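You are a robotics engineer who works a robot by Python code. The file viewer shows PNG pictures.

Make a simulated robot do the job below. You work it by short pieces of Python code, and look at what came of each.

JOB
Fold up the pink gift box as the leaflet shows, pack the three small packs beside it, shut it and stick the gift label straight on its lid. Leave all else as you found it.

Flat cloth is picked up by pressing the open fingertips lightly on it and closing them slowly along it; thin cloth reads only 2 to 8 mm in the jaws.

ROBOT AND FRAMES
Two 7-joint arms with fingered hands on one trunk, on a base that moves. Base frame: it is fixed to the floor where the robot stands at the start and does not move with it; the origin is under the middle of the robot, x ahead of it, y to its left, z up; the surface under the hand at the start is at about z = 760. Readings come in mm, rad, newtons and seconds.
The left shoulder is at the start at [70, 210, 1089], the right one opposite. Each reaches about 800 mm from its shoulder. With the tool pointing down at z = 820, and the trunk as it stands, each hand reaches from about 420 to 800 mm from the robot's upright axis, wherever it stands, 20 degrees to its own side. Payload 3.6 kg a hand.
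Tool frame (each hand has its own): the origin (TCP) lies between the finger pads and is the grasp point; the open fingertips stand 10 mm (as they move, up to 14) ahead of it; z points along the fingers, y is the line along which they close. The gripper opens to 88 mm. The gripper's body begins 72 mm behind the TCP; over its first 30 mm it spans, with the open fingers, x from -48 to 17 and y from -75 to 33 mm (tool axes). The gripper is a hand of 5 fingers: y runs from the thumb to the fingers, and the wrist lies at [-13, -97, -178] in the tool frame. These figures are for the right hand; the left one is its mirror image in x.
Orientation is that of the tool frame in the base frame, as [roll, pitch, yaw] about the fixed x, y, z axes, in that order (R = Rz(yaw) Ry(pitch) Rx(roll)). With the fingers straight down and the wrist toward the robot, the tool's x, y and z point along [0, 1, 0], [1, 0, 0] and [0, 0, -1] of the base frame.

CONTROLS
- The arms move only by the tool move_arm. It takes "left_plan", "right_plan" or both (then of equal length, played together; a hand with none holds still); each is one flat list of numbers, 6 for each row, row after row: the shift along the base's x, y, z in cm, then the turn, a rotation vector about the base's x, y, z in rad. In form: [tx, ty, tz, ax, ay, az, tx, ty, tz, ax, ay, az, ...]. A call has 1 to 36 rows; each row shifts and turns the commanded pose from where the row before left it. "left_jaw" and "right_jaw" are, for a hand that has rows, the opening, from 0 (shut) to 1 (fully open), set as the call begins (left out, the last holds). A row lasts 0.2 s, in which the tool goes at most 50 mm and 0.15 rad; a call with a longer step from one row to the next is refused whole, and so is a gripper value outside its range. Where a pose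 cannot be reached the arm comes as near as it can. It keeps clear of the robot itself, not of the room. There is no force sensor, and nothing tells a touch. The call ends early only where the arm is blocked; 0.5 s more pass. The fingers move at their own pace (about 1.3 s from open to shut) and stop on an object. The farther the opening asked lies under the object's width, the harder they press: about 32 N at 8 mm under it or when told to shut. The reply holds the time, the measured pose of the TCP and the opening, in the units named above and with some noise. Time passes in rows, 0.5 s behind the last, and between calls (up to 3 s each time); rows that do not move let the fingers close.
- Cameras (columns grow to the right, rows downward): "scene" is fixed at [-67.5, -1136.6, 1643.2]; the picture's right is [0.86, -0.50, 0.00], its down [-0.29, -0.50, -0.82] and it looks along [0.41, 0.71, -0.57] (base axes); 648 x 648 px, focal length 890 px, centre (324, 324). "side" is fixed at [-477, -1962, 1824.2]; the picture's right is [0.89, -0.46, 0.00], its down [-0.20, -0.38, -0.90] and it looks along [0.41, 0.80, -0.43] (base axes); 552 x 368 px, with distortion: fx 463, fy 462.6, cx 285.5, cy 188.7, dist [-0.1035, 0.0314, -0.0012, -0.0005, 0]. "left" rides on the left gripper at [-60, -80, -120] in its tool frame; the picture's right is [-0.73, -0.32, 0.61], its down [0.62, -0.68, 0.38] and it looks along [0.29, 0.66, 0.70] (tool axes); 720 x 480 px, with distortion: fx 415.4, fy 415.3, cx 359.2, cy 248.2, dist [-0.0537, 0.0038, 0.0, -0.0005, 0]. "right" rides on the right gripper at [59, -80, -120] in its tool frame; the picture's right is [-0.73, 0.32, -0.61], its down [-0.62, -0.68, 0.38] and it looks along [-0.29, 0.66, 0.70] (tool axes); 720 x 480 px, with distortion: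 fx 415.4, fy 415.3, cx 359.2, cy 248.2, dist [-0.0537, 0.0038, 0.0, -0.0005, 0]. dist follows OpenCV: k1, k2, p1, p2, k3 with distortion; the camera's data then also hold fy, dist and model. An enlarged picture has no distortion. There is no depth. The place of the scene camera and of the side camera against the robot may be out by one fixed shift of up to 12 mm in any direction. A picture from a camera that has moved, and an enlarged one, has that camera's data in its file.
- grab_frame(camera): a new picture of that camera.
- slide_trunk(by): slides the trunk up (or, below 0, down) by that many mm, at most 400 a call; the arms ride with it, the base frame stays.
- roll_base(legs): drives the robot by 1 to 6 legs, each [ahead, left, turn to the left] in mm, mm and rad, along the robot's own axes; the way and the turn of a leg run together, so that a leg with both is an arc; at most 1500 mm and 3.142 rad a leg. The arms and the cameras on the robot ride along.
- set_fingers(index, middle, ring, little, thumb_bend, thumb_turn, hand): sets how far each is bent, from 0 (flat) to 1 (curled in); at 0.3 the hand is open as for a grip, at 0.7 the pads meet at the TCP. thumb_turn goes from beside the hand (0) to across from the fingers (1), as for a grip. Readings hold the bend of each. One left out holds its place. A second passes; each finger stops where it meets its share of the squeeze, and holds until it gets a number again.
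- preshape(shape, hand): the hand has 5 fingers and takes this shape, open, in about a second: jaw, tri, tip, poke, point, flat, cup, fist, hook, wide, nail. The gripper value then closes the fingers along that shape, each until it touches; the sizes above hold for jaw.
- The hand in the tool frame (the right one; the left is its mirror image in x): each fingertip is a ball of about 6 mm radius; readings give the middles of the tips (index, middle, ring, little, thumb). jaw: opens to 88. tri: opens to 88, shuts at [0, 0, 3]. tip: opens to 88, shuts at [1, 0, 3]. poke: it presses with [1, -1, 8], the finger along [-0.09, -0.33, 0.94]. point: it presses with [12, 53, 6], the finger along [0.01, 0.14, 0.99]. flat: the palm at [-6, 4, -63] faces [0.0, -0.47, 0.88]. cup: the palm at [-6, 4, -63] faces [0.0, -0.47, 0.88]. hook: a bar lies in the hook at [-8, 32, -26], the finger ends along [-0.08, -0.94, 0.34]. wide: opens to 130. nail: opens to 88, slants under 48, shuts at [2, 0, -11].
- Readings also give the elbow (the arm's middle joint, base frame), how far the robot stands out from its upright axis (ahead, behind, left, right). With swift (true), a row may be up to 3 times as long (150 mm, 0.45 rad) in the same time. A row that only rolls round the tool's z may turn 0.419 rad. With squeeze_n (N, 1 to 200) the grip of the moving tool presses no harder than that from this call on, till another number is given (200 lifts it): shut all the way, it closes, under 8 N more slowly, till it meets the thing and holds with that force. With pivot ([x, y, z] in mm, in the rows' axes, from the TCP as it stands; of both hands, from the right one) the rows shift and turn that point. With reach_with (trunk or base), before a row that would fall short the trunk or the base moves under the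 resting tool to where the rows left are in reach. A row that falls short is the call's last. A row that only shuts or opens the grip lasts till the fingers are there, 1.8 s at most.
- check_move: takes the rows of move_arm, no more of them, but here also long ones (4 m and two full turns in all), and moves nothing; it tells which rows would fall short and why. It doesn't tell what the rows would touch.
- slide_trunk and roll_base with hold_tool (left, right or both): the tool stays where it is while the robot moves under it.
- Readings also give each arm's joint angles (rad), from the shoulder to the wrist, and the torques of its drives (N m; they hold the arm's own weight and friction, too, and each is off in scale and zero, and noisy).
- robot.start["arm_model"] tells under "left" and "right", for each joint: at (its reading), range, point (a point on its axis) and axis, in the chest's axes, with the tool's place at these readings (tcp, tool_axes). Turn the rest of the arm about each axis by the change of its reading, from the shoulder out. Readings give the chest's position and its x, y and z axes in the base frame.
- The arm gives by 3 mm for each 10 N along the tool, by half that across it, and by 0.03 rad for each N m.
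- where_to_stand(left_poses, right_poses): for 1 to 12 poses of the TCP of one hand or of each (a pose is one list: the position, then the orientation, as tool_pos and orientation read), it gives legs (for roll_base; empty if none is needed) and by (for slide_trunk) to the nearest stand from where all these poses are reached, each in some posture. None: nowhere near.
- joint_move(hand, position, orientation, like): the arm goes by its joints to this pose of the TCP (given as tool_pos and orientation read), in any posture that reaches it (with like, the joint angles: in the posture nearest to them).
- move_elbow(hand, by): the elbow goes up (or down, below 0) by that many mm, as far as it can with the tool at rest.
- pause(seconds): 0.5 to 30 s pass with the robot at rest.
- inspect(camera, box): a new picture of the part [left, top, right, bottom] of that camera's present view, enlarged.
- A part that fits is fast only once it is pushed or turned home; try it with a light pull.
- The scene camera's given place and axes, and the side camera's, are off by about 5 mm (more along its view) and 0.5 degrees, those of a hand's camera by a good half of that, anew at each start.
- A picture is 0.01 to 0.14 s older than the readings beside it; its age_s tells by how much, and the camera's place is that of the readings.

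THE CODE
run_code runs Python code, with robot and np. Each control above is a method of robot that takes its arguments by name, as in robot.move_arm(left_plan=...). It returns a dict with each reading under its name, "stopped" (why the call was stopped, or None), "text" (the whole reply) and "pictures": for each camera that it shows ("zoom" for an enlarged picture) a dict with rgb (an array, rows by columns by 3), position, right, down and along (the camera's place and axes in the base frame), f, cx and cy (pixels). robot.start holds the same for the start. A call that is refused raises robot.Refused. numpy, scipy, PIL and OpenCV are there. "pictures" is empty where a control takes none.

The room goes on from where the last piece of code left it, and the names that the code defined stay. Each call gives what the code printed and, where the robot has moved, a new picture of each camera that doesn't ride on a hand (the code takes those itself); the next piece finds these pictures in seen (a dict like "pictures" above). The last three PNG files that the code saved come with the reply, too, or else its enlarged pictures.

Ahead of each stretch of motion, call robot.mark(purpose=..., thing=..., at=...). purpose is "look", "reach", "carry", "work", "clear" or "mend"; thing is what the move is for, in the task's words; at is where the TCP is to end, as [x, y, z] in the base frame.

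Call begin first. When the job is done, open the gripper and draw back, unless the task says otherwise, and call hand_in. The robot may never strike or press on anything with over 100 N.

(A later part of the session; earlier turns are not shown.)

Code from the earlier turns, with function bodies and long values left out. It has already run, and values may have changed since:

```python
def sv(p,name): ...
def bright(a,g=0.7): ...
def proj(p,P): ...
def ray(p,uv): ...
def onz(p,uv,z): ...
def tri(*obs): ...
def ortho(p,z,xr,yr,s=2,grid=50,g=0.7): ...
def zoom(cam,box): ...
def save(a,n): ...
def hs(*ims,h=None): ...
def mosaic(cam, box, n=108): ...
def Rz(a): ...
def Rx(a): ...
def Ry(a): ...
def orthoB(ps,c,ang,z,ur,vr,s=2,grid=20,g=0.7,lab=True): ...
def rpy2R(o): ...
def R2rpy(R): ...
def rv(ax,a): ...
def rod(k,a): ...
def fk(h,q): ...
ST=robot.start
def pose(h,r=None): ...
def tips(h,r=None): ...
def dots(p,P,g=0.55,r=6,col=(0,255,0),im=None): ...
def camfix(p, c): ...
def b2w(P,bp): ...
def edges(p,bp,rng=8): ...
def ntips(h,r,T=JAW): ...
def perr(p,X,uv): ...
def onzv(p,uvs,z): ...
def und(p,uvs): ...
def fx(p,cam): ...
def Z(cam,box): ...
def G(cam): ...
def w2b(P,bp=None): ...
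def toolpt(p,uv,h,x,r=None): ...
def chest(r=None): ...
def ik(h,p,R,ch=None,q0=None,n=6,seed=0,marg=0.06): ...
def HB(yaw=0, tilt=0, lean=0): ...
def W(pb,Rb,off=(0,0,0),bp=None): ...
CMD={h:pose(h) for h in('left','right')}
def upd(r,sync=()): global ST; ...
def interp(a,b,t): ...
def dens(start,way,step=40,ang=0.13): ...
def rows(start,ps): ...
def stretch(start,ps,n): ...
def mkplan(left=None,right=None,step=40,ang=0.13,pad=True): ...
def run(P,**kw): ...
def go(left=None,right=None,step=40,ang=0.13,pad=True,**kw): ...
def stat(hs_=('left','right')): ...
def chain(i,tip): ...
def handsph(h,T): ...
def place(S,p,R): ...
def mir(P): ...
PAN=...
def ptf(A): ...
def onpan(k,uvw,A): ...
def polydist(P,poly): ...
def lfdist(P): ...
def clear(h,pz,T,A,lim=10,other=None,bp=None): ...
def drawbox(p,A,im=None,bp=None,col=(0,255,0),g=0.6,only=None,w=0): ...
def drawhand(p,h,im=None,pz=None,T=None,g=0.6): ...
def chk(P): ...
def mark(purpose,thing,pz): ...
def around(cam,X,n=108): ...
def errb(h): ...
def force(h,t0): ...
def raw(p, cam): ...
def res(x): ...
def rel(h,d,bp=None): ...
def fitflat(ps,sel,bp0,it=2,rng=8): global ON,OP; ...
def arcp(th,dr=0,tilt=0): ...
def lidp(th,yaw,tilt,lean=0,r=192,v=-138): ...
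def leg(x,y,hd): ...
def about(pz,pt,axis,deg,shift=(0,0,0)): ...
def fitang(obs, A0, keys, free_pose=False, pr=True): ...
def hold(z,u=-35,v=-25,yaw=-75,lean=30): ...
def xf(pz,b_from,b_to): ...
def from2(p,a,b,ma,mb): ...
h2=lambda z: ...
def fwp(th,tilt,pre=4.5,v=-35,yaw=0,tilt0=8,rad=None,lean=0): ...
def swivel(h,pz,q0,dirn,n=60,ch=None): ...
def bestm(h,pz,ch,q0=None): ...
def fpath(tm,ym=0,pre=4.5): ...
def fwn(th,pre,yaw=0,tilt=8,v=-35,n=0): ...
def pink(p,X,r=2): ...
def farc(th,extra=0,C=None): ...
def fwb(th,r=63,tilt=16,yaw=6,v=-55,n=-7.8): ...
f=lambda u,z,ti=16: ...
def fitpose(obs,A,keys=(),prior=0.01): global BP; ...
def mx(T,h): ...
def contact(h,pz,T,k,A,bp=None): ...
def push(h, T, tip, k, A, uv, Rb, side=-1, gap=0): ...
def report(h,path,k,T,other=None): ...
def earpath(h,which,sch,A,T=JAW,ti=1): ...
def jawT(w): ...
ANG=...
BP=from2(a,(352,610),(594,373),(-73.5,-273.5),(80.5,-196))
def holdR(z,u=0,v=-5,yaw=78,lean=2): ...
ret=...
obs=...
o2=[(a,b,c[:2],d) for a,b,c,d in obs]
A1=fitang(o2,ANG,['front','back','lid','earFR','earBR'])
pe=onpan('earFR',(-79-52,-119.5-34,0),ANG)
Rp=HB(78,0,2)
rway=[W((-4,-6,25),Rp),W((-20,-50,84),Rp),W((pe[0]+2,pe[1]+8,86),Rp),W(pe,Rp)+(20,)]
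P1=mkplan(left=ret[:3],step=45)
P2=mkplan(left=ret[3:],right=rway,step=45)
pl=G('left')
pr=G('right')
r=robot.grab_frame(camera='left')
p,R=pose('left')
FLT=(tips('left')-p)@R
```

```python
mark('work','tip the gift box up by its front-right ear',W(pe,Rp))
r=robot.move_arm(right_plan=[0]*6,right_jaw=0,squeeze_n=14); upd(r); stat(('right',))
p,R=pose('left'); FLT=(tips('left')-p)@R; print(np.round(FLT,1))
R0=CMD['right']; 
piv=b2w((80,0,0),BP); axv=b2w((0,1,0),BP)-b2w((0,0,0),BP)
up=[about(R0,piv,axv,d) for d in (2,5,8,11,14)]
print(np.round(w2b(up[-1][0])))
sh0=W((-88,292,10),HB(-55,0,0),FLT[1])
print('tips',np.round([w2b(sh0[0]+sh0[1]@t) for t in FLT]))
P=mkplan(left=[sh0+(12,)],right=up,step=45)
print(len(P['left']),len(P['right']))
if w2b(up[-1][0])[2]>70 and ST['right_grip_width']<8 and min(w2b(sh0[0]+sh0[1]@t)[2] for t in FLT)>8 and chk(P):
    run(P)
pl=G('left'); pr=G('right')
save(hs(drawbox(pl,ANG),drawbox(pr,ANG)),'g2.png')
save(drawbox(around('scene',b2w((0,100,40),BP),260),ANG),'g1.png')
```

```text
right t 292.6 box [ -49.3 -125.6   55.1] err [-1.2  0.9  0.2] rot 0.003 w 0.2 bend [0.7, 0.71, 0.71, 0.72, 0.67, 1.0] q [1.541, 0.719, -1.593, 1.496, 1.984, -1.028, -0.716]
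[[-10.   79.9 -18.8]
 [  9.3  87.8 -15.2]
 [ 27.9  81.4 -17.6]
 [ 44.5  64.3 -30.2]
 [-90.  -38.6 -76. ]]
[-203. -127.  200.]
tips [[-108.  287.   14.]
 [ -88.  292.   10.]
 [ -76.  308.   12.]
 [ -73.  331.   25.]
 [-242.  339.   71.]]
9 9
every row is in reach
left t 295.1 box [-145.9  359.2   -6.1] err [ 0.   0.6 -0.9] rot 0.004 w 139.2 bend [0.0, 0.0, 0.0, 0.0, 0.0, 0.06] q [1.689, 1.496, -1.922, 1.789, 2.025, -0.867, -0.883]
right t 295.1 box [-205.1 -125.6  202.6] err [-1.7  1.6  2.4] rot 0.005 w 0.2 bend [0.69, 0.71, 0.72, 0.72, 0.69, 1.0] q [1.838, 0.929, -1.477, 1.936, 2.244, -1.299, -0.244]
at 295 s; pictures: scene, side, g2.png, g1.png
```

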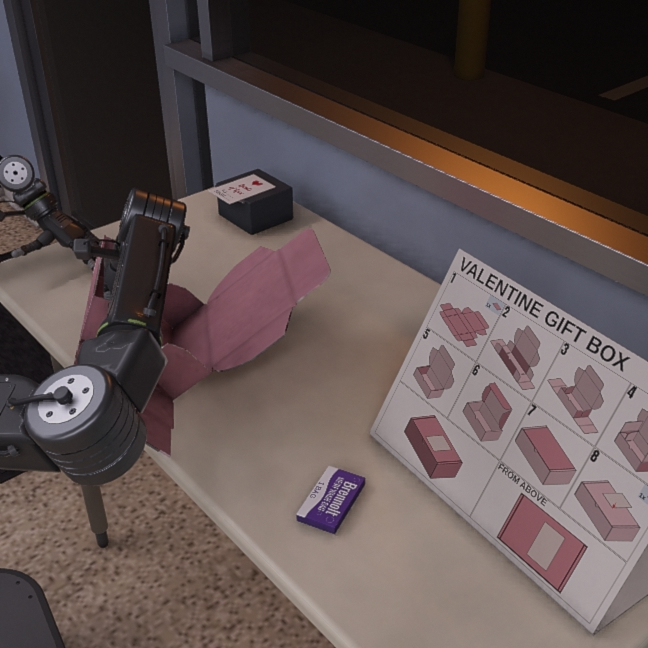

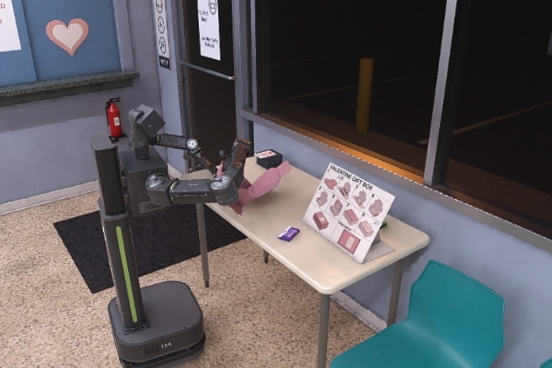

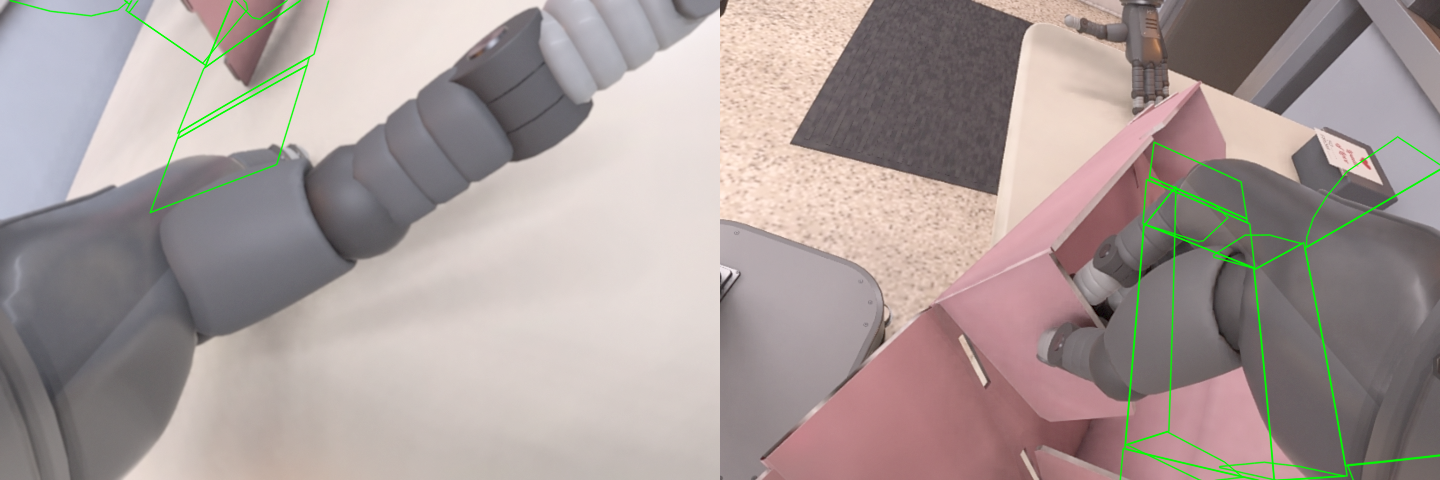

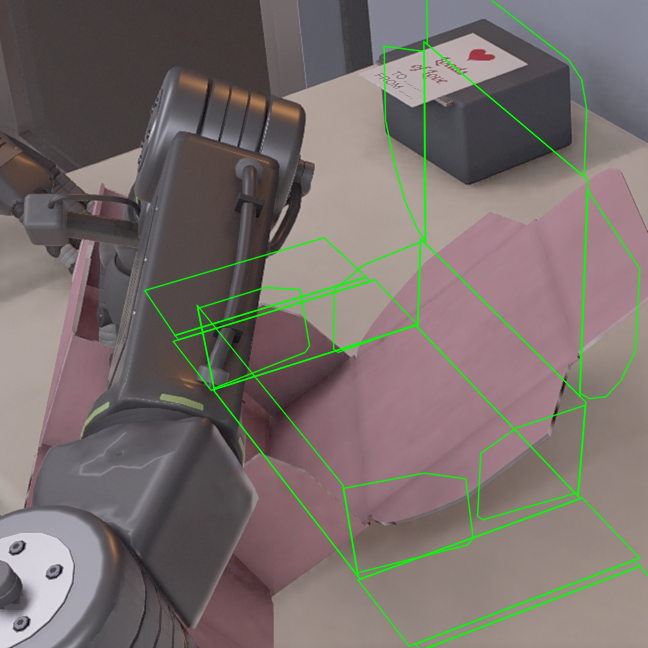

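```python
zs=Z('scene',[40,190,340,490]); zd=Z('side',[190,130,300,240])
save(bright(zs['rgb']),'g1.png'); save(bright(zd['rgb']),'g2.png')
pl=G('left'); pr=G('right'); save(hs(pl['rgb'],pr['rgb']),'g3.png')
import dis
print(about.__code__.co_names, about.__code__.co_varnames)
print(pose('right'))
```

```text
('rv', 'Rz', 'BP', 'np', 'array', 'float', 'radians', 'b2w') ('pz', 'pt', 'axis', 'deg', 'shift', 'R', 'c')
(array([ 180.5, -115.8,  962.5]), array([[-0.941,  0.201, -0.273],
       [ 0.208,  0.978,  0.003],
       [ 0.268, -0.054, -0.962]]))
at 295 s; pictures: g1.png, g2.png, g3.png
```

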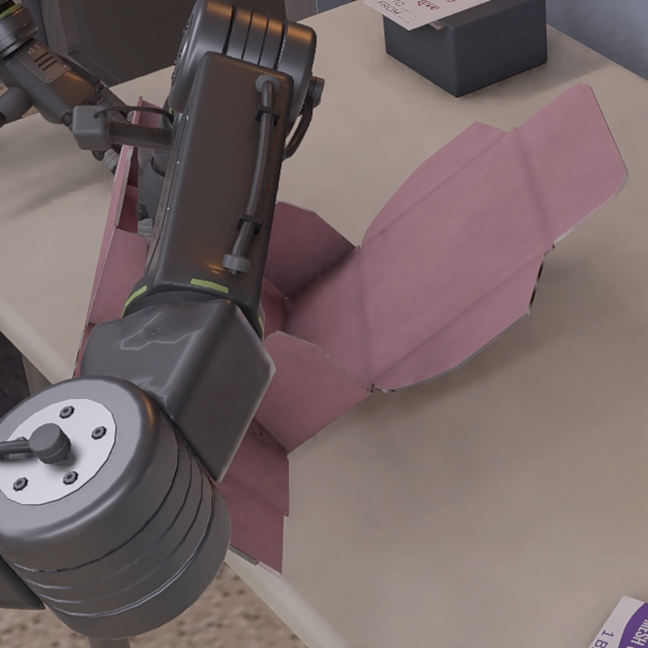

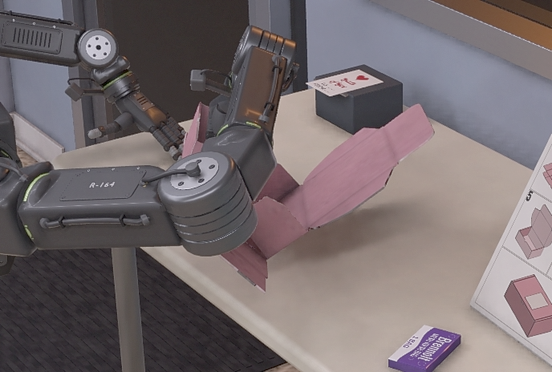

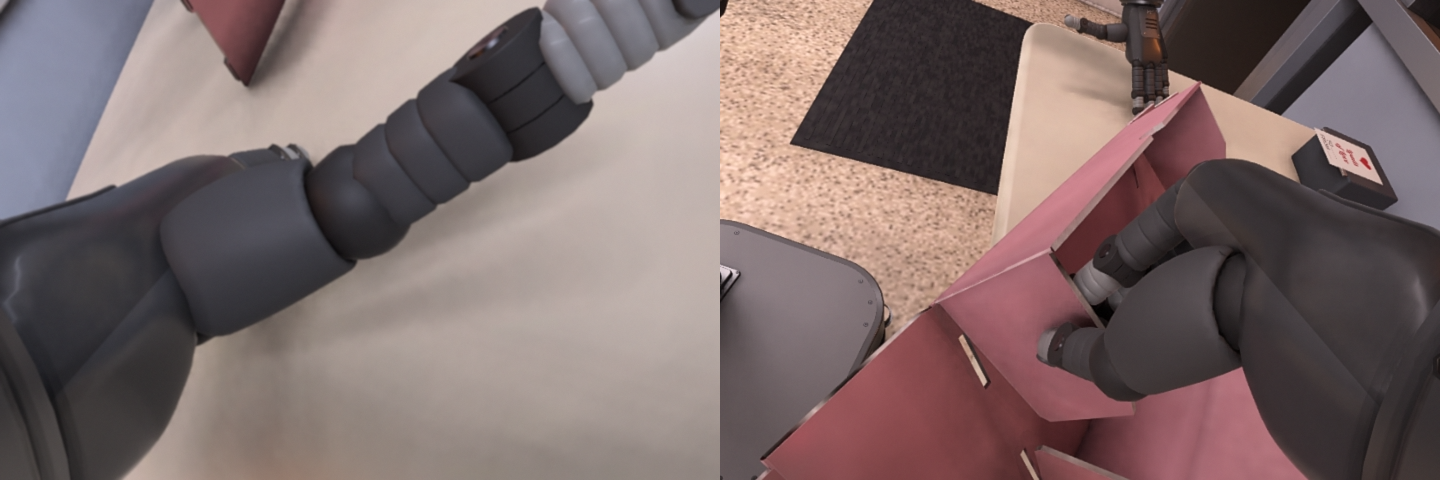

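```python
from scipy.spatial.transform import Rotation as Rot
from scipy.optimize import least_squares
import cv2
def fit6(obs,A0,keys,R0,t0,prior=0.02):
    def un(x):
        A=dict(A0); A.update({k:x[6+i] for i,k in enumerate(keys)})
        return Rot.from_rotvec(x[:3]).as_matrix()@R0,t0+x[3:6],A
    def f(x):
        R,t,A=un(x)
        return np.concatenate([perr(p,R@onpan(k,(uv[0],uv[1],0),A)+t,px) for p,k,uv,px in obs]+[(x[6:]-x0[6:])*prior])
    x0=np.r_[np.zeros(6),[A0.get(k,0) for k in keys]]
    s=least_squares(f,x0,loss='soft_l1',f_scale=2)
    R,t,A=un(s.x); print(np.round(s.fun[:2*len(obs)],1)); print('t',np.round(t,1),'rpy',np.round(Rot.from_matrix(R).as_euler('xyz',degrees=True),1),{k:round(float(A[k]),1) for k in keys})
    return R,t,A
def draw6(p,R,t,A,g=0.7):
    im=np.ascontiguousarray(bright(p['rgb'],g)).copy()
    for k,(par,hg,poly) in PAN.items():
        pts=np.array([R@onpan(k,(a,b,0),A)+t for a,b in poly]); 
        if ((pts-p['position'])@p['along']).min()<20: continue
        uv=np.array([np.ravel(proj(p,q)) for q in pts]); cv2.polylines(im,[np.round(uv).astype(np.int32)],True,(0,255,0),1,cv2.LINE_AA)
    return im
obs=[(zs,'flapL',(278,175.5),(477,122)),(zs,'flapR',(278,-175.5),(529,313)),(zs,'back',(152,-119.5),(372,390)),(zs,'back',(152,119.5),(358,247)),(zs,'back',(79,-119.5),(288,452)),(zs,'outR',(80.5,-196),(288,515)),(zs,'inR',(73.5,-273.5),(280,572)),
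(zs,'earBR',(134,-195),(277,331)),(zs,'earBL',(146,170),(313,211)),(zs,'front',(-152,119.5),(139,97)),(pl,'inL',(73.5,273.5),(248,86)),
(pr,'front',(-79,-119.5),(218,303)),(pr,'front',(-152,-119.5),(332,249)),(pr,'front',(-152,119.5),(478,83)),(pr,'outR',(-80.5,-196),(45,460)),(pr,'earFR',(-86,-195),(330,421)),(pr,'earFR',(-134,-195),(413,415))]
A=dict(ANG); A['front']=45
R6,t6,A6=fit6(obs,A,['front','back','lid','earFR','earBR','earBL','outL','outR'],Rot.from_euler('y',55,degrees=True).as_matrix(),np.array([190,0,850.]))
save(draw6(zs,R6,t6,A6),'g1.png'); save(hs(draw6(pl,R6,t6,A6),draw6(pr,R6,t6,A6)),'g2.png')
for k,uv in [('inL',(73.5,273.5)),('outL',(80.5,196)),('base',(79,122)),('base',(79,-122)),('inR',(73.5,-273.5)),('base',(-79,122)),('base',(-79,-122)),('back',(152,119)),('back',(152,-119)),('tuck',(374,84)),('tuck',(374,-84))]:
    print(k,uv,np.round(R6@onpan(k,(*uv,0),A6)+t6))
```

```text
[ 0.4 -0.3  0.8 -0.7  0.4  0.5  0.5  0.1 -0.8  1.3  1.1 -0.4  1.1  2.3  0.1 -0.  -1.   0.3  1.1  0.7  0.7 -3.5 -0.6 -1.3  0.5 -0.9  0.2 -1.7  1.1 -1.8 -0.4
 -0.1 -0.3 -0.2]
t [222.4 -28.  852.4] rpy [-13.4  42.7 -30.5] {'front': 69.5, 'back': 77.2, 'lid': 1.9, 'earFR': 89.7, 'earBR': 86.9, 'earBL': 102.2, 'outL': 2.3, 'outR': 0.4}
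inL (73.5, 273.5) [372. 195. 761.]
outL (80.5, 196) [347. 121. 768.]
base (79, 122) [317.  54. 779.]
base (79, -122) [ 230. -170.  821.]
inR (73.5, -273.5) [ 173. -307.  851.]
base (-79, 122) [217. 113. 886.]
base (-79, -122) [ 130. -111.  928.]
back (152, 119) [375.  36. 820.]
back (152, -119) [ 290. -183.  860.]
tuck (374, 84) [539. -42. 953.]
tuck (374, -84) [ 479. -196.  981.]
at 295 s; pictures: g1.png, g2.png
```

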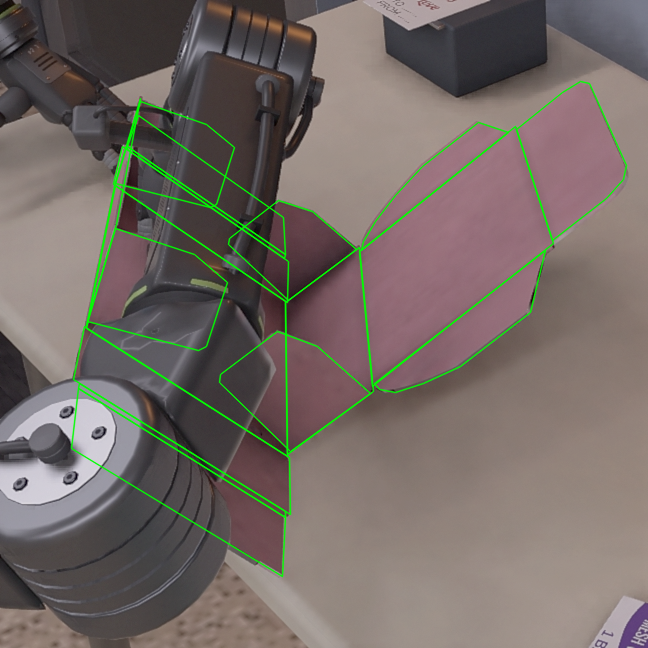

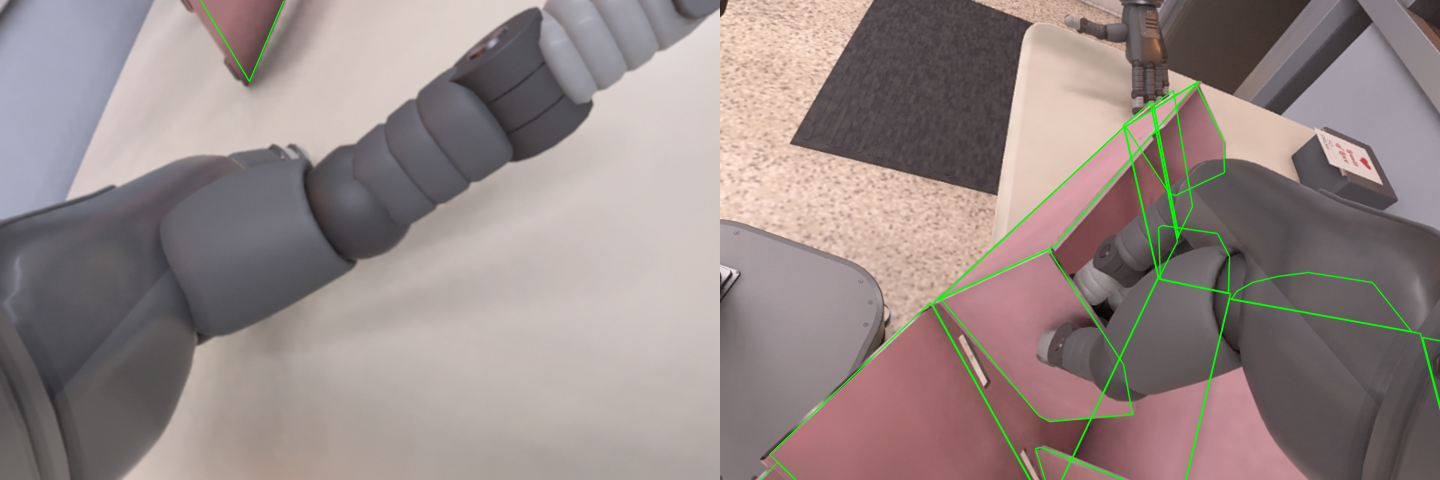

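```python
def earT(R,t,A,k='earFR'):
    Re,te=ptf(A)[k]; return R@Re,R@te+t
def relhand(R,t,A,pz,k='earFR'):
    Re,te=earT(R,t,A,k); return Re.T@(pz[0]-te),Re.T@pz[1]
def handat(R,t,A,rl,k='earFR'):
    Re,te=earT(R,t,A,k); return te+Re@rl[0],Re@rl[1]
rl=relhand(R6,t6,A6,CMD['right']); print(np.round(rl[0],1),'\n',np.round(rl[1],2))
Rb0=Rot.from_euler('z',BP[2]).as_matrix(); tb0=np.array([BP[0],BP[1],BP[3]])
rl0=relhand(Rb0,tb0,ANG,R0); print(np.round(rl0[0],1),'\n',np.round(rl0[1],2))
c0=R6@onpan('inL',(73.5,273.5,0),A6)+t6; c1=np.array([452,270,761.4])
e0=Rot.from_matrix(R6).as_euler('xyz',degrees=True); e1=np.array([0,15,0.])
way=[];sts=[]
for s in np.linspace(0,1,13)[1:]:
    e=e0+(e1-e0)*np.array([min(1,s*1.6),s,s]); R=Rot.from_euler('xyz',e,degrees=True).as_matrix()
    A=dict(A6); A['front']=A6['front']+(83-A6['front'])*min(1,s*1.6); A['earFR']=A6['earFR']+(82-A6['earFR'])*s; A['outL']=A6['outL']*(1-s); A['back']=A6['back']+(82-A6['back'])*s
    t=c0+(c1-c0)*s-R@onpan('inL',(73.5,273.5,0),A)
    lo=min((R@onpan(k,(*uv,0),A)+t)[2] for k in PAN for uv in PAN[k][2]); t[2]+=761.4-lo
    pz=handat(R,t,A,rl); way.append(pz); sts.append((R,t,A))
    print(round(s,2),np.round(pz[0]),np.round(pz[1][:,2],2),np.round(np.degrees(np.arctan2(pz[1][1,1],pz[1][0,1]))),'Rflap',np.round(R@onpan('inR',(73.5,-273.5,0),A)+t),np.round(R@onpan('inR',(-73.5,-273.5,0),A)+t),'Lnear',np.round(R@onpan('inL',(-73.5,273.5,0),A)+t),'tuck',np.round(R@onpan('tuck',(374,-84,0),A)+t))
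print(np.round(tips('left')))
```

```text
[-130.4 -153.5    6.3] 
 [[ 0.15 -0.04  0.99]
 [ 0.97  0.21 -0.14]
 [-0.2   0.98  0.07]]
[-131.  -153.5    1.4] 
 [[-0.08  0.01  1.  ]
 [ 1.   -0.    0.08]
 [ 0.    1.   -0.01]]
0.08 [ 188. -117.  950.] [-0.26  0.01 -0.97] 79.0 Rflap [ 188. -305.  842.] [  89. -253.  937.] Lnear [280. 253. 857.] tuck [ 483. -187.  988.]
0.17 [ 196. -117.  939.] [-0.24  0.02 -0.97] 80.0 Rflap [ 204. -304.  832.] [  99. -254.  922.] Lnear [281. 257. 852.] tuck [ 488. -178.  993.]
0.25 [ 204. -117.  927.] [-0.22  0.03 -0.97] 80.0 Rflap [ 221. -303.  821.] [ 111. -256.  907.] Lnear [282. 260. 847.] tuck [ 492. -170.  998.]
0.33 [ 213. -118.  914.] [-0.21  0.04 -0.98] 81.0 Rflap [ 239. -301.  809.] [ 124. -259.  890.] Lnear [284. 262. 843.] tuck [ 497. -163. 1001.]
0.42 [ 224. -120.  900.] [-0.19  0.05 -0.98] 82.0 Rflap [ 258. -300.  796.] [ 139. -261.  872.] Lnear [286. 264. 838.] tuck [ 502. -156. 1003.]
0.5 [ 236. -121.  887.] [-0.18  0.06 -0.98] 83.0 Rflap [ 279. -298.  784.] [ 155. -264.  855.] Lnear [288. 266. 834.] tuck [ 507. -150. 1005.]
0.58 [ 249. -123.  874.] [-0.17  0.08 -0.98] 84.0 Rflap [ 301. -296.  771.] [ 173. -267.  837.] Lnear [290. 267. 830.] tuck [ 513. -144. 1006.]
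0.67 [ 266. -124.  866.] [-0.14  0.08 -0.99] 86.0 Rflap [ 328. -293.  765.] [ 196. -270.  826.] Lnear [293. 269. 826.] tuck [ 522. -136. 1011.]
0.75 [ 285. -124.  862.] [-0.11  0.07 -0.99] 88.0 Rflap [ 359. -291.  765.] [ 224. -273.  820.] Lnear [297. 269. 820.] tuck [ 534. -123. 1018.]
0.83 [ 305. -124.  858.] [-0.07  0.06 -1.  ] 90.0 Rflap [ 390. -287.  765.] [ 252. -275.  814.] Lnear [301. 270. 814.] tuck [ 545. -111. 1025.]
0.92 [ 325. -124.  853.] [-0.03  0.05 -1.  ] 92.0 Rflap [ 421. -283.  765.] [ 281. -277.  808.] Lnear [305. 270. 808.] tuck [ 556.  -99. 1031.]
1.0 [ 346. -123.  849.] [ 0.01  0.05 -1.  ] 94.0 Rflap [ 452. -277.  764.] [ 310. -277.  802.] Lnear [310. 270. 801.] tuck [ 566.  -88. 1036.]
[[276. 297. 774.]
 [296. 302. 770.]
 [307. 320. 773.]
 [311. 344. 784.]
 [142. 349. 830.]]
at 295 s; pictures: none, as the robot has not moved
```

```python
def reyaw(pz,d): return (pz[0],Rot.from_euler('z',d,degrees=True).as_matrix()@pz[1])
w1=[reyaw(q,-0.6*(i+1)) for i,q in enumerate(way[:8])]
P=mkplan(right=w1,step=45)
if chk(P):
    mark('mend','set the gift box back on the table',w1[-1]); run(P)
zs=Z('scene',[60,150,380,470]); pl=G('left'); pr=G('right')
R,t,A=sts[7]
save(draw6(zs,R,t,A),'g1.png'); save(hs(draw6(pl,R,t,A),draw6(pr,R,t,A)),'g2.png')
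```

```text
every row is in reach
right t 297.2 box [-121.1 -132.3  105.2] err [-1.3  1.9 -0.7] rot 0.009 w 0.2 bend [0.69, 0.71, 0.72, 0.72, 0.69, 1.0] q [1.59, 0.887, -1.511, 1.738, 2.122, -1.122, -0.627]
at 297 s; pictures: scene, side, g1.png, g2.png
```

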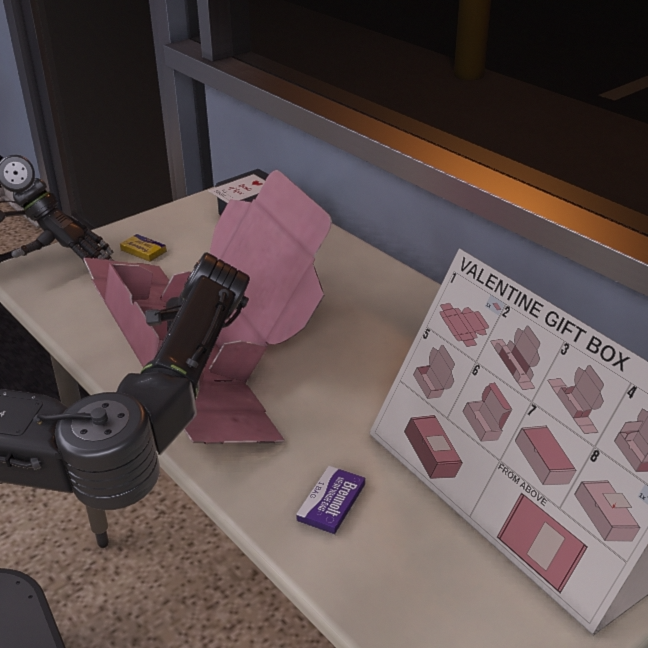

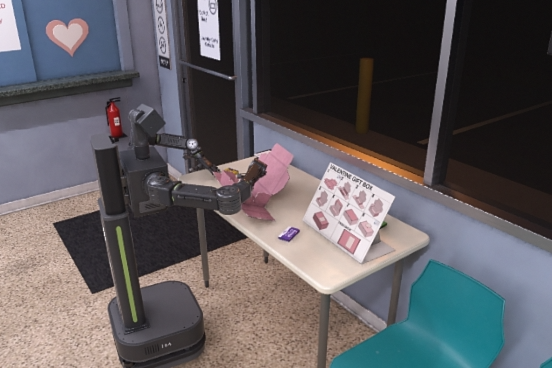

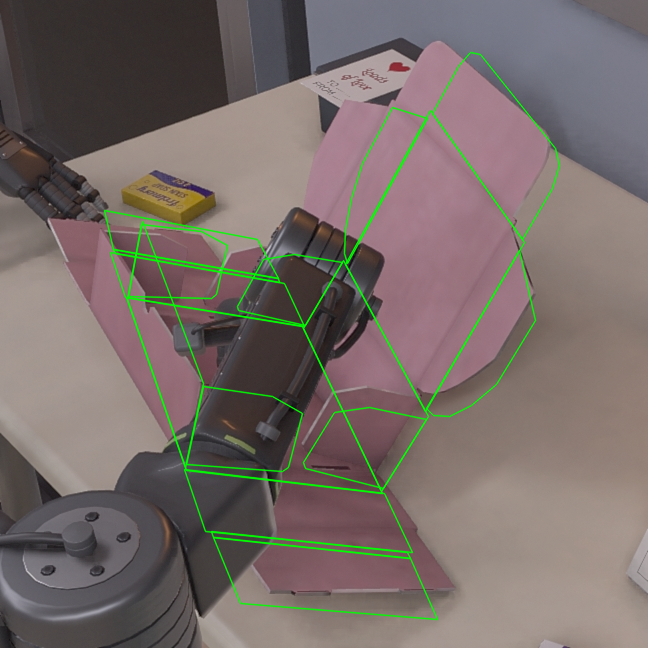

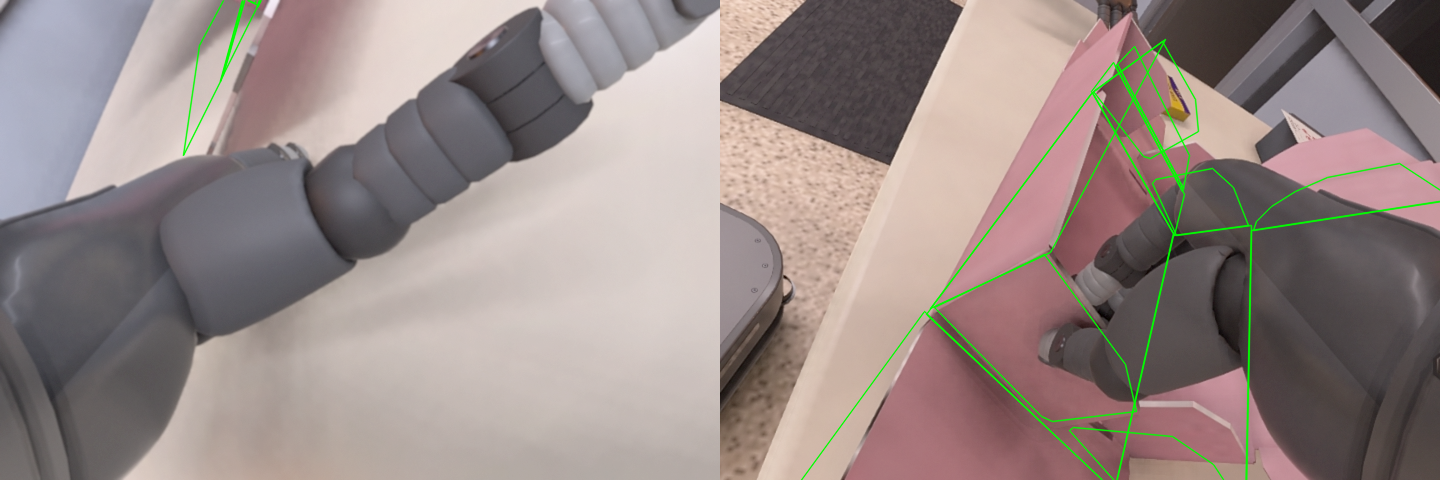

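```python
obs=[(zs,'flapL',(278,175.5),(343,101)),(zs,'flapR',(278,-175.5),(535,292)),(zs,'back',(152,-119.5),(420,392)),(zs,'inR',(73.5,-273.5),(455,587)),(zs,'inR',(-73.5,-273.5),(270,591)),(zs,'outR',(80.5,-196),(421,527)),
(zs,'earBR',(134,-195),(331,399)),(zs,'earBR',(146,-170),(366,388)),(zs,'inL',(-73.5,273.5),(50,221)),(zs,'front',(-152,119.5),(101,231)),
(pr,'front',(-79,-119.5),(213,313)),(pr,'front',(-152,-119.5),(331,249)),(pr,'front',(-152,119.5),(411,14)),(pr,'earFR',(-86,-195),(333,422)),(pr,'earFR',(-134,-195),(416,413)),(pr,'earBR',(146,-170),(476,406))]
R6,t6,A6=fit6(obs,A,['front','back','lid','earFR','earBR','outR'],R,t)
save(draw6(zs,R6,t6,A6),'g1.png'); save(hs(draw6(pl,R6,t6,A6),draw6(pr,R6,t6,A6)),'g2.png')
for k,uv in [('inL',(73.5,273.5)),('inL',(-73.5,273.5)),('base',(79,122)),('base',(79,-122)),('inR',(73.5,-273.5))]:
    print(k,uv,np.round(R6@onpan(k,(*uv,0),A6)+t6))
rl=relhand(R6,t6,A6,CMD['right']); print(np.round(rl[0],1),'\n',np.round(rl[1],2))
```

```text
[ 1.3 -2.4 -0.9  0.8 -1.1  2.4  2.   0.4  1.8  0.3 -1.   0.2 -1.2 -1.7 -2.1  1.1 -1.5  1.4  1.5 -0.8  2.3 -2.  -0.1 -1.1 -1.2  0.5  0.2  1.  -0.4 -1.1 10.7
  5.1]
t [299.6   3.7 789.9] rpy [ 0.3 22.4 -2.5] {'front': 83.0, 'back': 79.4, 'lid': -1.6, 'earFR': 73.1, 'earBR': 88.2, 'outR': 1.4}
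inL (73.5, 273.5) [381. 274. 766.]
inL (-73.5, 273.5) [246. 280. 822.]
base (79, 122) [379. 122. 762.]
base (79, -122) [ 368. -121.  761.]
inR (73.5, -273.5) [ 357. -273.  765.]
[-134.3 -151.9    1.4] 
 [[ 0.12 -0.1   0.99]
 [ 0.97  0.2  -0.1 ]
 [-0.19  0.98  0.12]]
at 297 s; pictures: g1.png, g2.png
```

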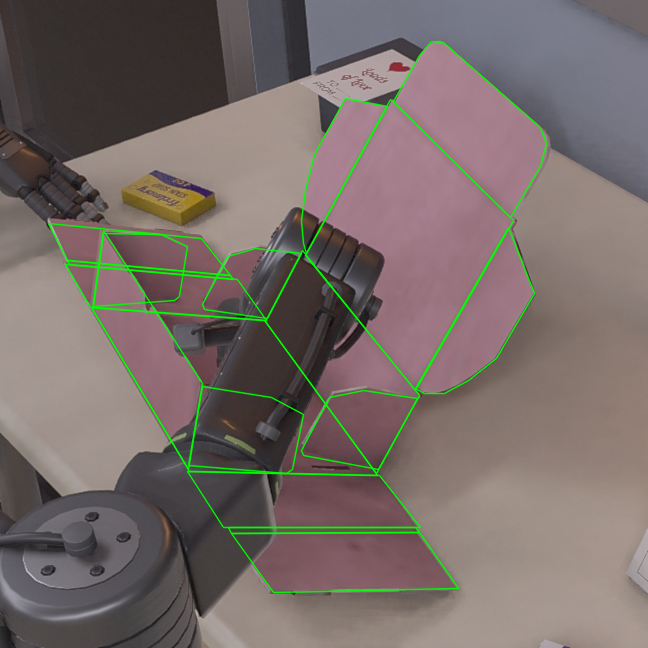

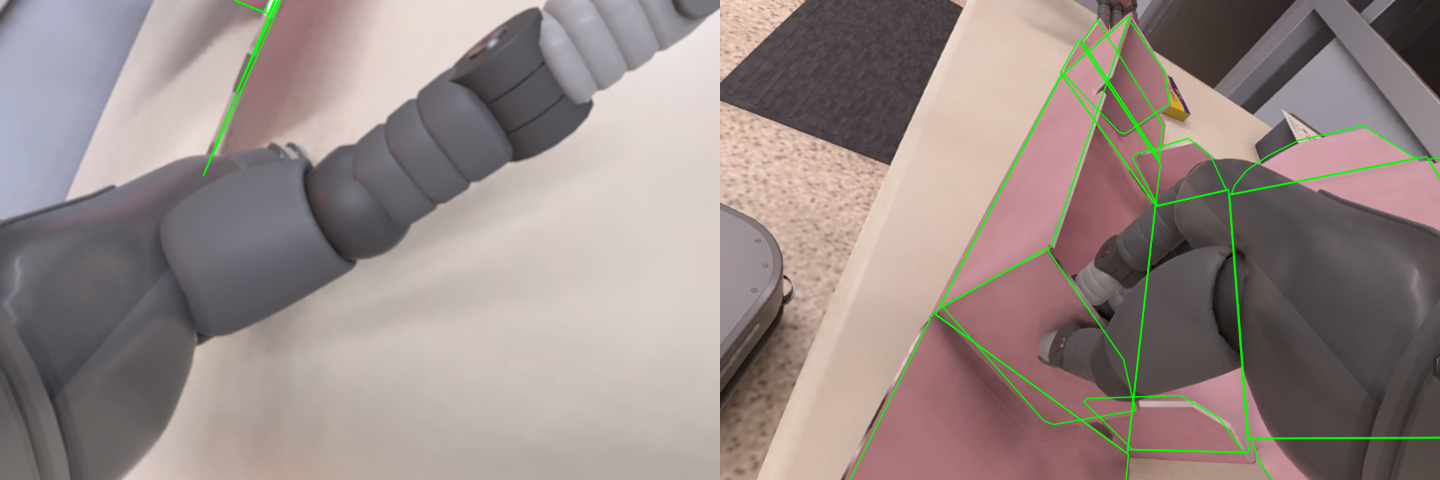

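```python
c0=R6@np.array([79,0,0])+t6; c1=np.array([459,3,c0[2]]); print(c0)
e0=Rot.from_matrix(R6).as_euler('xyz',degrees=True); e1=np.array([e0[0],15,0.])
way=[];sts=[]
for s in np.linspace(0,1,6)[1:]:
    R=Rot.from_euler('xyz',e0+(e1-e0)*s,degrees=True).as_matrix(); A=dict(A6); A['front']=83+s; A['earFR']=A6['earFR']-s
    t=c0+(c1-c0)*s-R@np.array([79,0,0]); way.append(handat(R,t,A,rl)); sts.append((R,t,A)); print(np.round(way[-1][0]),np.round(way[-1][1][:,2],2))
P=mkplan(right=way,step=45)
assert np.linalg.norm(way[-1][0]-np.array([350,-123,848]))<20
if chk(P):
    mark('mend','set the gift box back on the table',way[-1]); run(P)
zs=Z('scene',[70,140,390,460]); pl=G('left'); pr=G('right')
R,t,A=sts[-1]
save(draw6(zs,R,t,A),'g1.png'); save(hs(draw6(pl,R,t,A),draw6(pr,R,t,A)),'g2.png')
```

```text
[372.604   0.476 759.758]
[ 282. -125.  863.] [-0.11  0.09 -0.99]
[ 298. -125.  860.] [-0.09  0.09 -0.99]
[ 314. -126.  857.] [-0.07  0.09 -0.99]
[ 330. -126.  854.] [-0.05  0.09 -1.  ]
[ 346. -127.  851.] [-0.03  0.09 -1.  ]
every row is in reach
right t 298.8 box [ -42.3 -137.4   92.1] err [-2.3 -0.2  0.8] rot 0.007 w 0.2 bend [0.7, 0.71, 0.71, 0.72, 0.68, 1.0] q [1.543, 0.724, -1.487, 1.408, 2.1, -1.152, -0.867]
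at 299 s; pictures: scene, side, g1.png, g2.png
```

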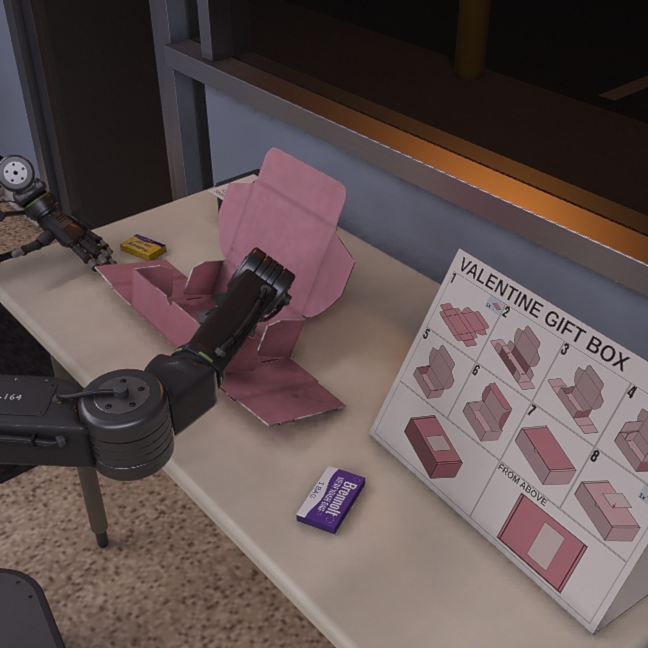

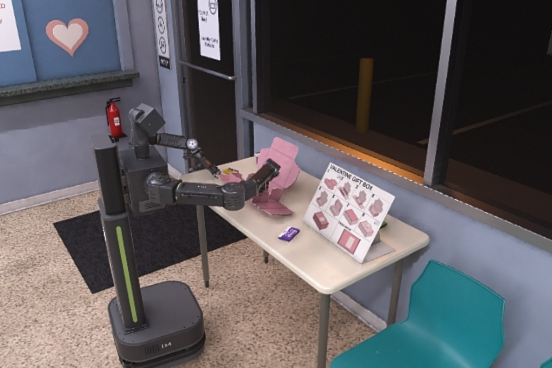

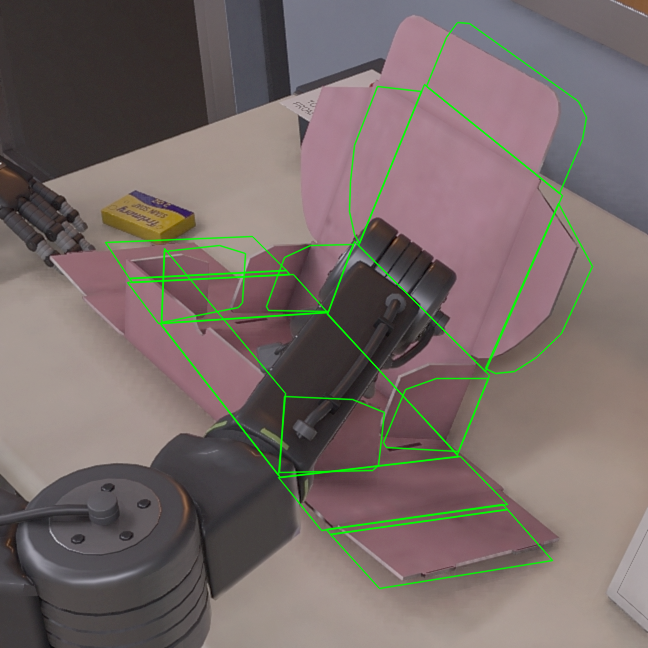

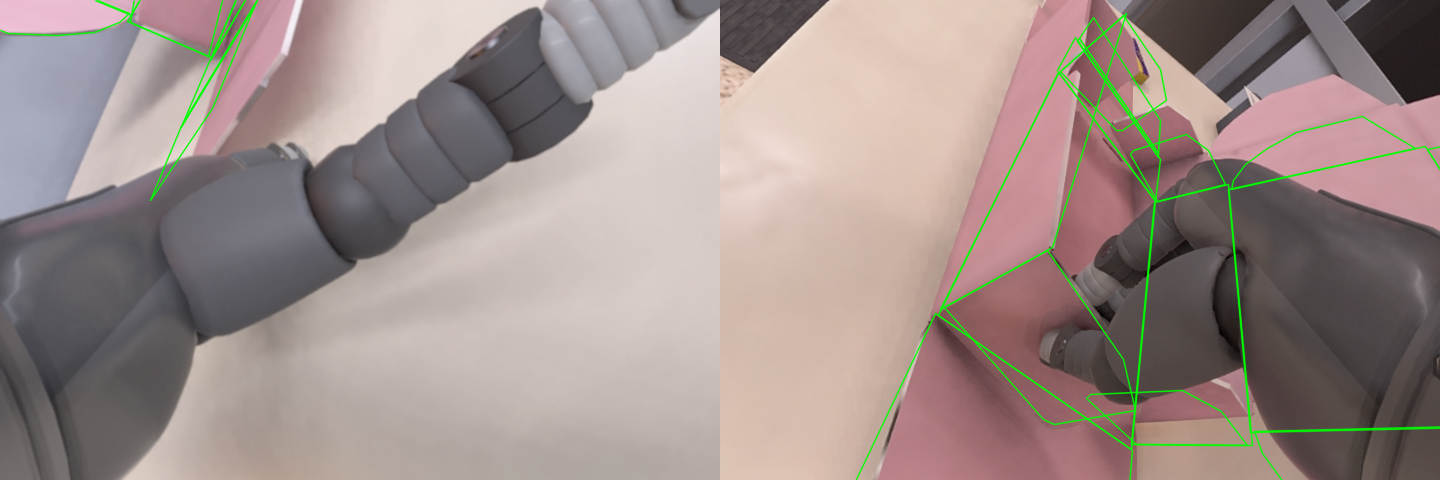

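```python
obs=[(zs,'flapL',(278,175.5),(324,86)),(zs,'flapR',(278,-175.5),(577,248)),(zs,'back',(152,-119.5),(486,368)),(zs,'inR',(73.5,-273.5),(559,540)),(zs,'inR',(-73.5,-273.5),(403,579)),(zs,'outR',(80.5,-196),(504,488)),
(zs,'earBR',(134,-195),(398,378)),(zs,'earBR',(146,-170),(430,365)),(zs,'inL',(-73.5,273.5),(53,257)),(zs,'outL',(-80.5,196),(82,295)),(zs,'front',(-152,119.5),(129,261)),(zs,'front',(-79,119.5),(126,333)),
(pr,'front',(-79,-119.5),(215,314)),(pr,'front',(-152,-119.5),(332,248)),(pr,'earFR',(-86,-195),(334,422)),(pr,'earFR',(-134,-195),(416,414)),(pl,'inL',(-73.5,273.5),(284,53)),(pr,'back',(152,119.5),(484,152)),(pl,'back',(152,119.5),(131,20))]
R6,t6,A6=fit6(obs,A,['front','back','lid','earFR','earBR','outR','outL'],R,t)
save(draw6(zs,R6,t6,A6),'g1.png'); save(hs(draw6(pl,R6,t6,A6),draw6(pr,R6,t6,A6)),'g2.png')
for k,uv in [('inL',(73.5,273.5)),('inL',(-73.5,273.5)),('base',(79,122)),('base',(79,-122)),('inR',(73.5,-273.5))]:
    print(k,uv,np.round(R6@onpan(k,(*uv,0),A6)+t6))
rl=relhand(R6,t6,A6,CMD['right']); print(np.round(rl[0],1),'\n',np.round(rl[1],2))
```

```text
[-0.3 -1.2  0.4  1.3 -7.1 -3.1  0.5 -0.4  0.1  0.1 -0.7  0.7  1.  -0.7 -1.1  0.6 -2.1  0.5  1.3  0.8  0.  -2.7  1.   2.   0.7 -0.7 -0.4  0.3 -0.   1.4 -0.1
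 -1.6 -0.7 -0.6  1.8  1.3  2.7  0.2]
t [365.5   9.3 781.4] rpy [ 0.8 15.4  7.5] {'front': 83.9, 'back': 76.6, 'lid': 3.0, 'earFR': 66.1, 'earBR': 89.8, 'outR': 1.6, 'outL': 0.2}
inL (73.5, 273.5) [401. 290. 767.]
inL (-73.5, 273.5) [261. 271. 806.]
base (79, 122) [426. 140. 763.]
base (79, -122) [ 457. -102.  760.]
inR (73.5, -273.5) [ 472. -252.  764.]
[-133.8 -152.1    2.7] 
 [[ 0.12 -0.11  0.99]
 [ 0.98  0.18 -0.1 ]
 [-0.16  0.98  0.13]]
at 299 s; pictures: g1.png, g2.png
```

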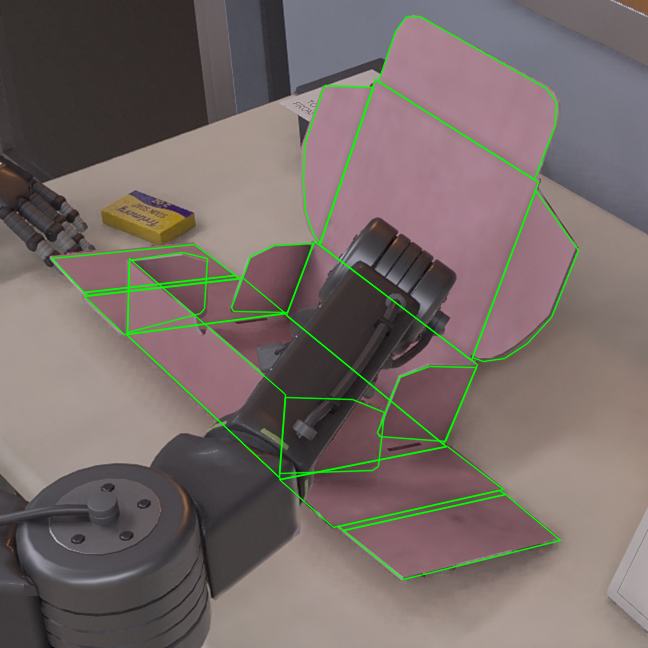

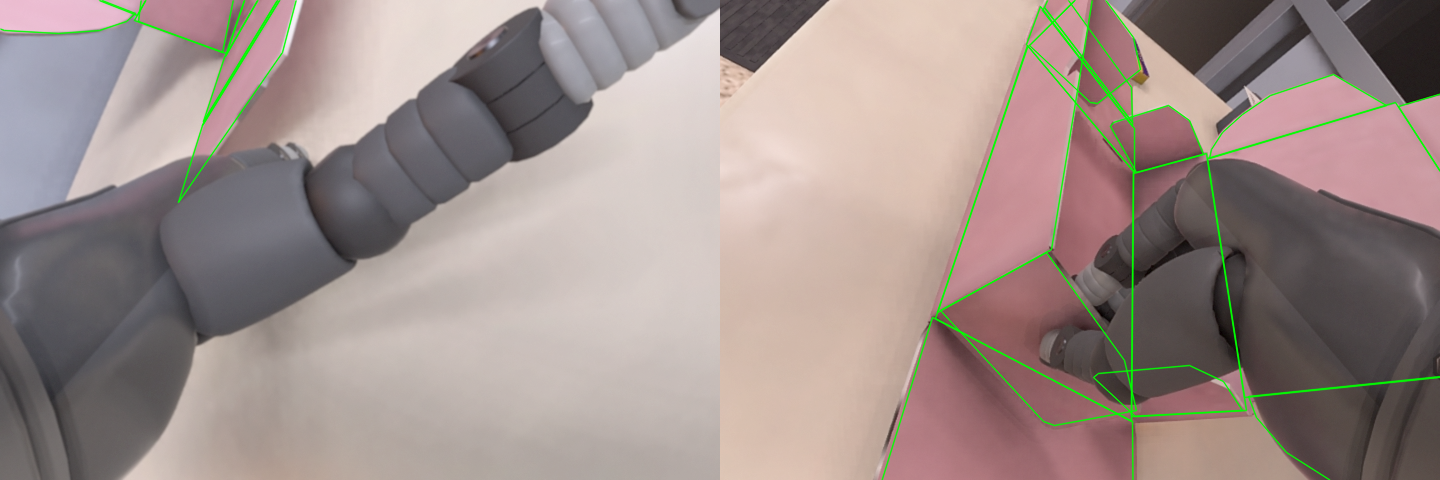

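```python
ce=R6@np.array([79,0,0])+t6; yw=np.radians(7.5)
BP[:]=[ce[0]-79*np.cos(yw),ce[1]-79*np.sin(yw),yw,759.945]; print(BP)
print(np.round([w2b(t) for t in tips('left')]))
sh=[W((-40,280,10),HB(-62,0,0),FLT[1])+(20,),W((-42,242,10),HB(-62,0,0),FLT[1])+(20,)]
e0=Rot.from_matrix(R6).as_euler('xyz',degrees=True); e1=np.array([0,0.3,7.5])
way=[]
for s in np.linspace(0,1,5)[1:]:
    R=Rot.from_euler('xyz',e0+(e1-e0)*s,degrees=True).as_matrix(); A=dict(A6); A['front']=84+2*s; A['earFR']=66+10*s
    t=ce-R@np.array([79,0,0]); way.append(handat(R,t,A,rl)); print(np.round(w2b(way[-1][0])),np.round(way[-1][1][:,2],2))
assert abs(w2b(way[-1][0])[2]-58)<8
mark('reach','under the left end flap',sh[-1]); go(left=sh)
mark('work','lay the gift box flat',way[-1]); go(right=way)
ANG.update({'front':86,'back':81,'lid':3,'earFR':76,'earBR':89,'outL':13})
zs=Z('scene',[70,140,390,460]); pl=G('left'); pr=G('right')
save(drawbox(zs,ANG),'g1.png'); save(hs(drawbox(pl,ANG),drawbox(pr,ANG)),'g2.png')
```

```text
[362.714   9.007   0.131 759.945]
[[ -48.  297.   14.]
 [ -28.  299.   10.]
 [ -14.  314.   14.]
 [  -8.  339.   25.]
 [-174.  366.   70.]]
[ -39. -131.   84.] [ 0.03  0.1  -1.  ]
[ -43. -129.   76.] [ 0.08  0.11 -0.99]
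[ -47. -128.   68.] [ 0.13  0.12 -0.98]
[ -51. -126.   59.] [ 0.18  0.12 -0.98]
left t 300.2 box [-91.3 314.2  -6. ] err [ 0.1 -1.  -0.8] rot 0.004 w 139.2 bend [0.0, 0.01, 0.0, 0.01, 0.0, 0.06] q [1.662, 1.454, -1.915, 1.955, 1.854, -0.771, -0.63]
right t 301.8 box [ -51.8 -123.5   60.4] err [-1.1  2.6  0.9] rot 0.005 w 0.2 bend [0.7, 0.71, 0.71, 0.72, 0.68, 1.0] q [1.442, 0.819, -1.471, 1.593, 2.025, -0.99, -1.094]
at 302 s; pictures: scene, side, g1.png, g2.png
```

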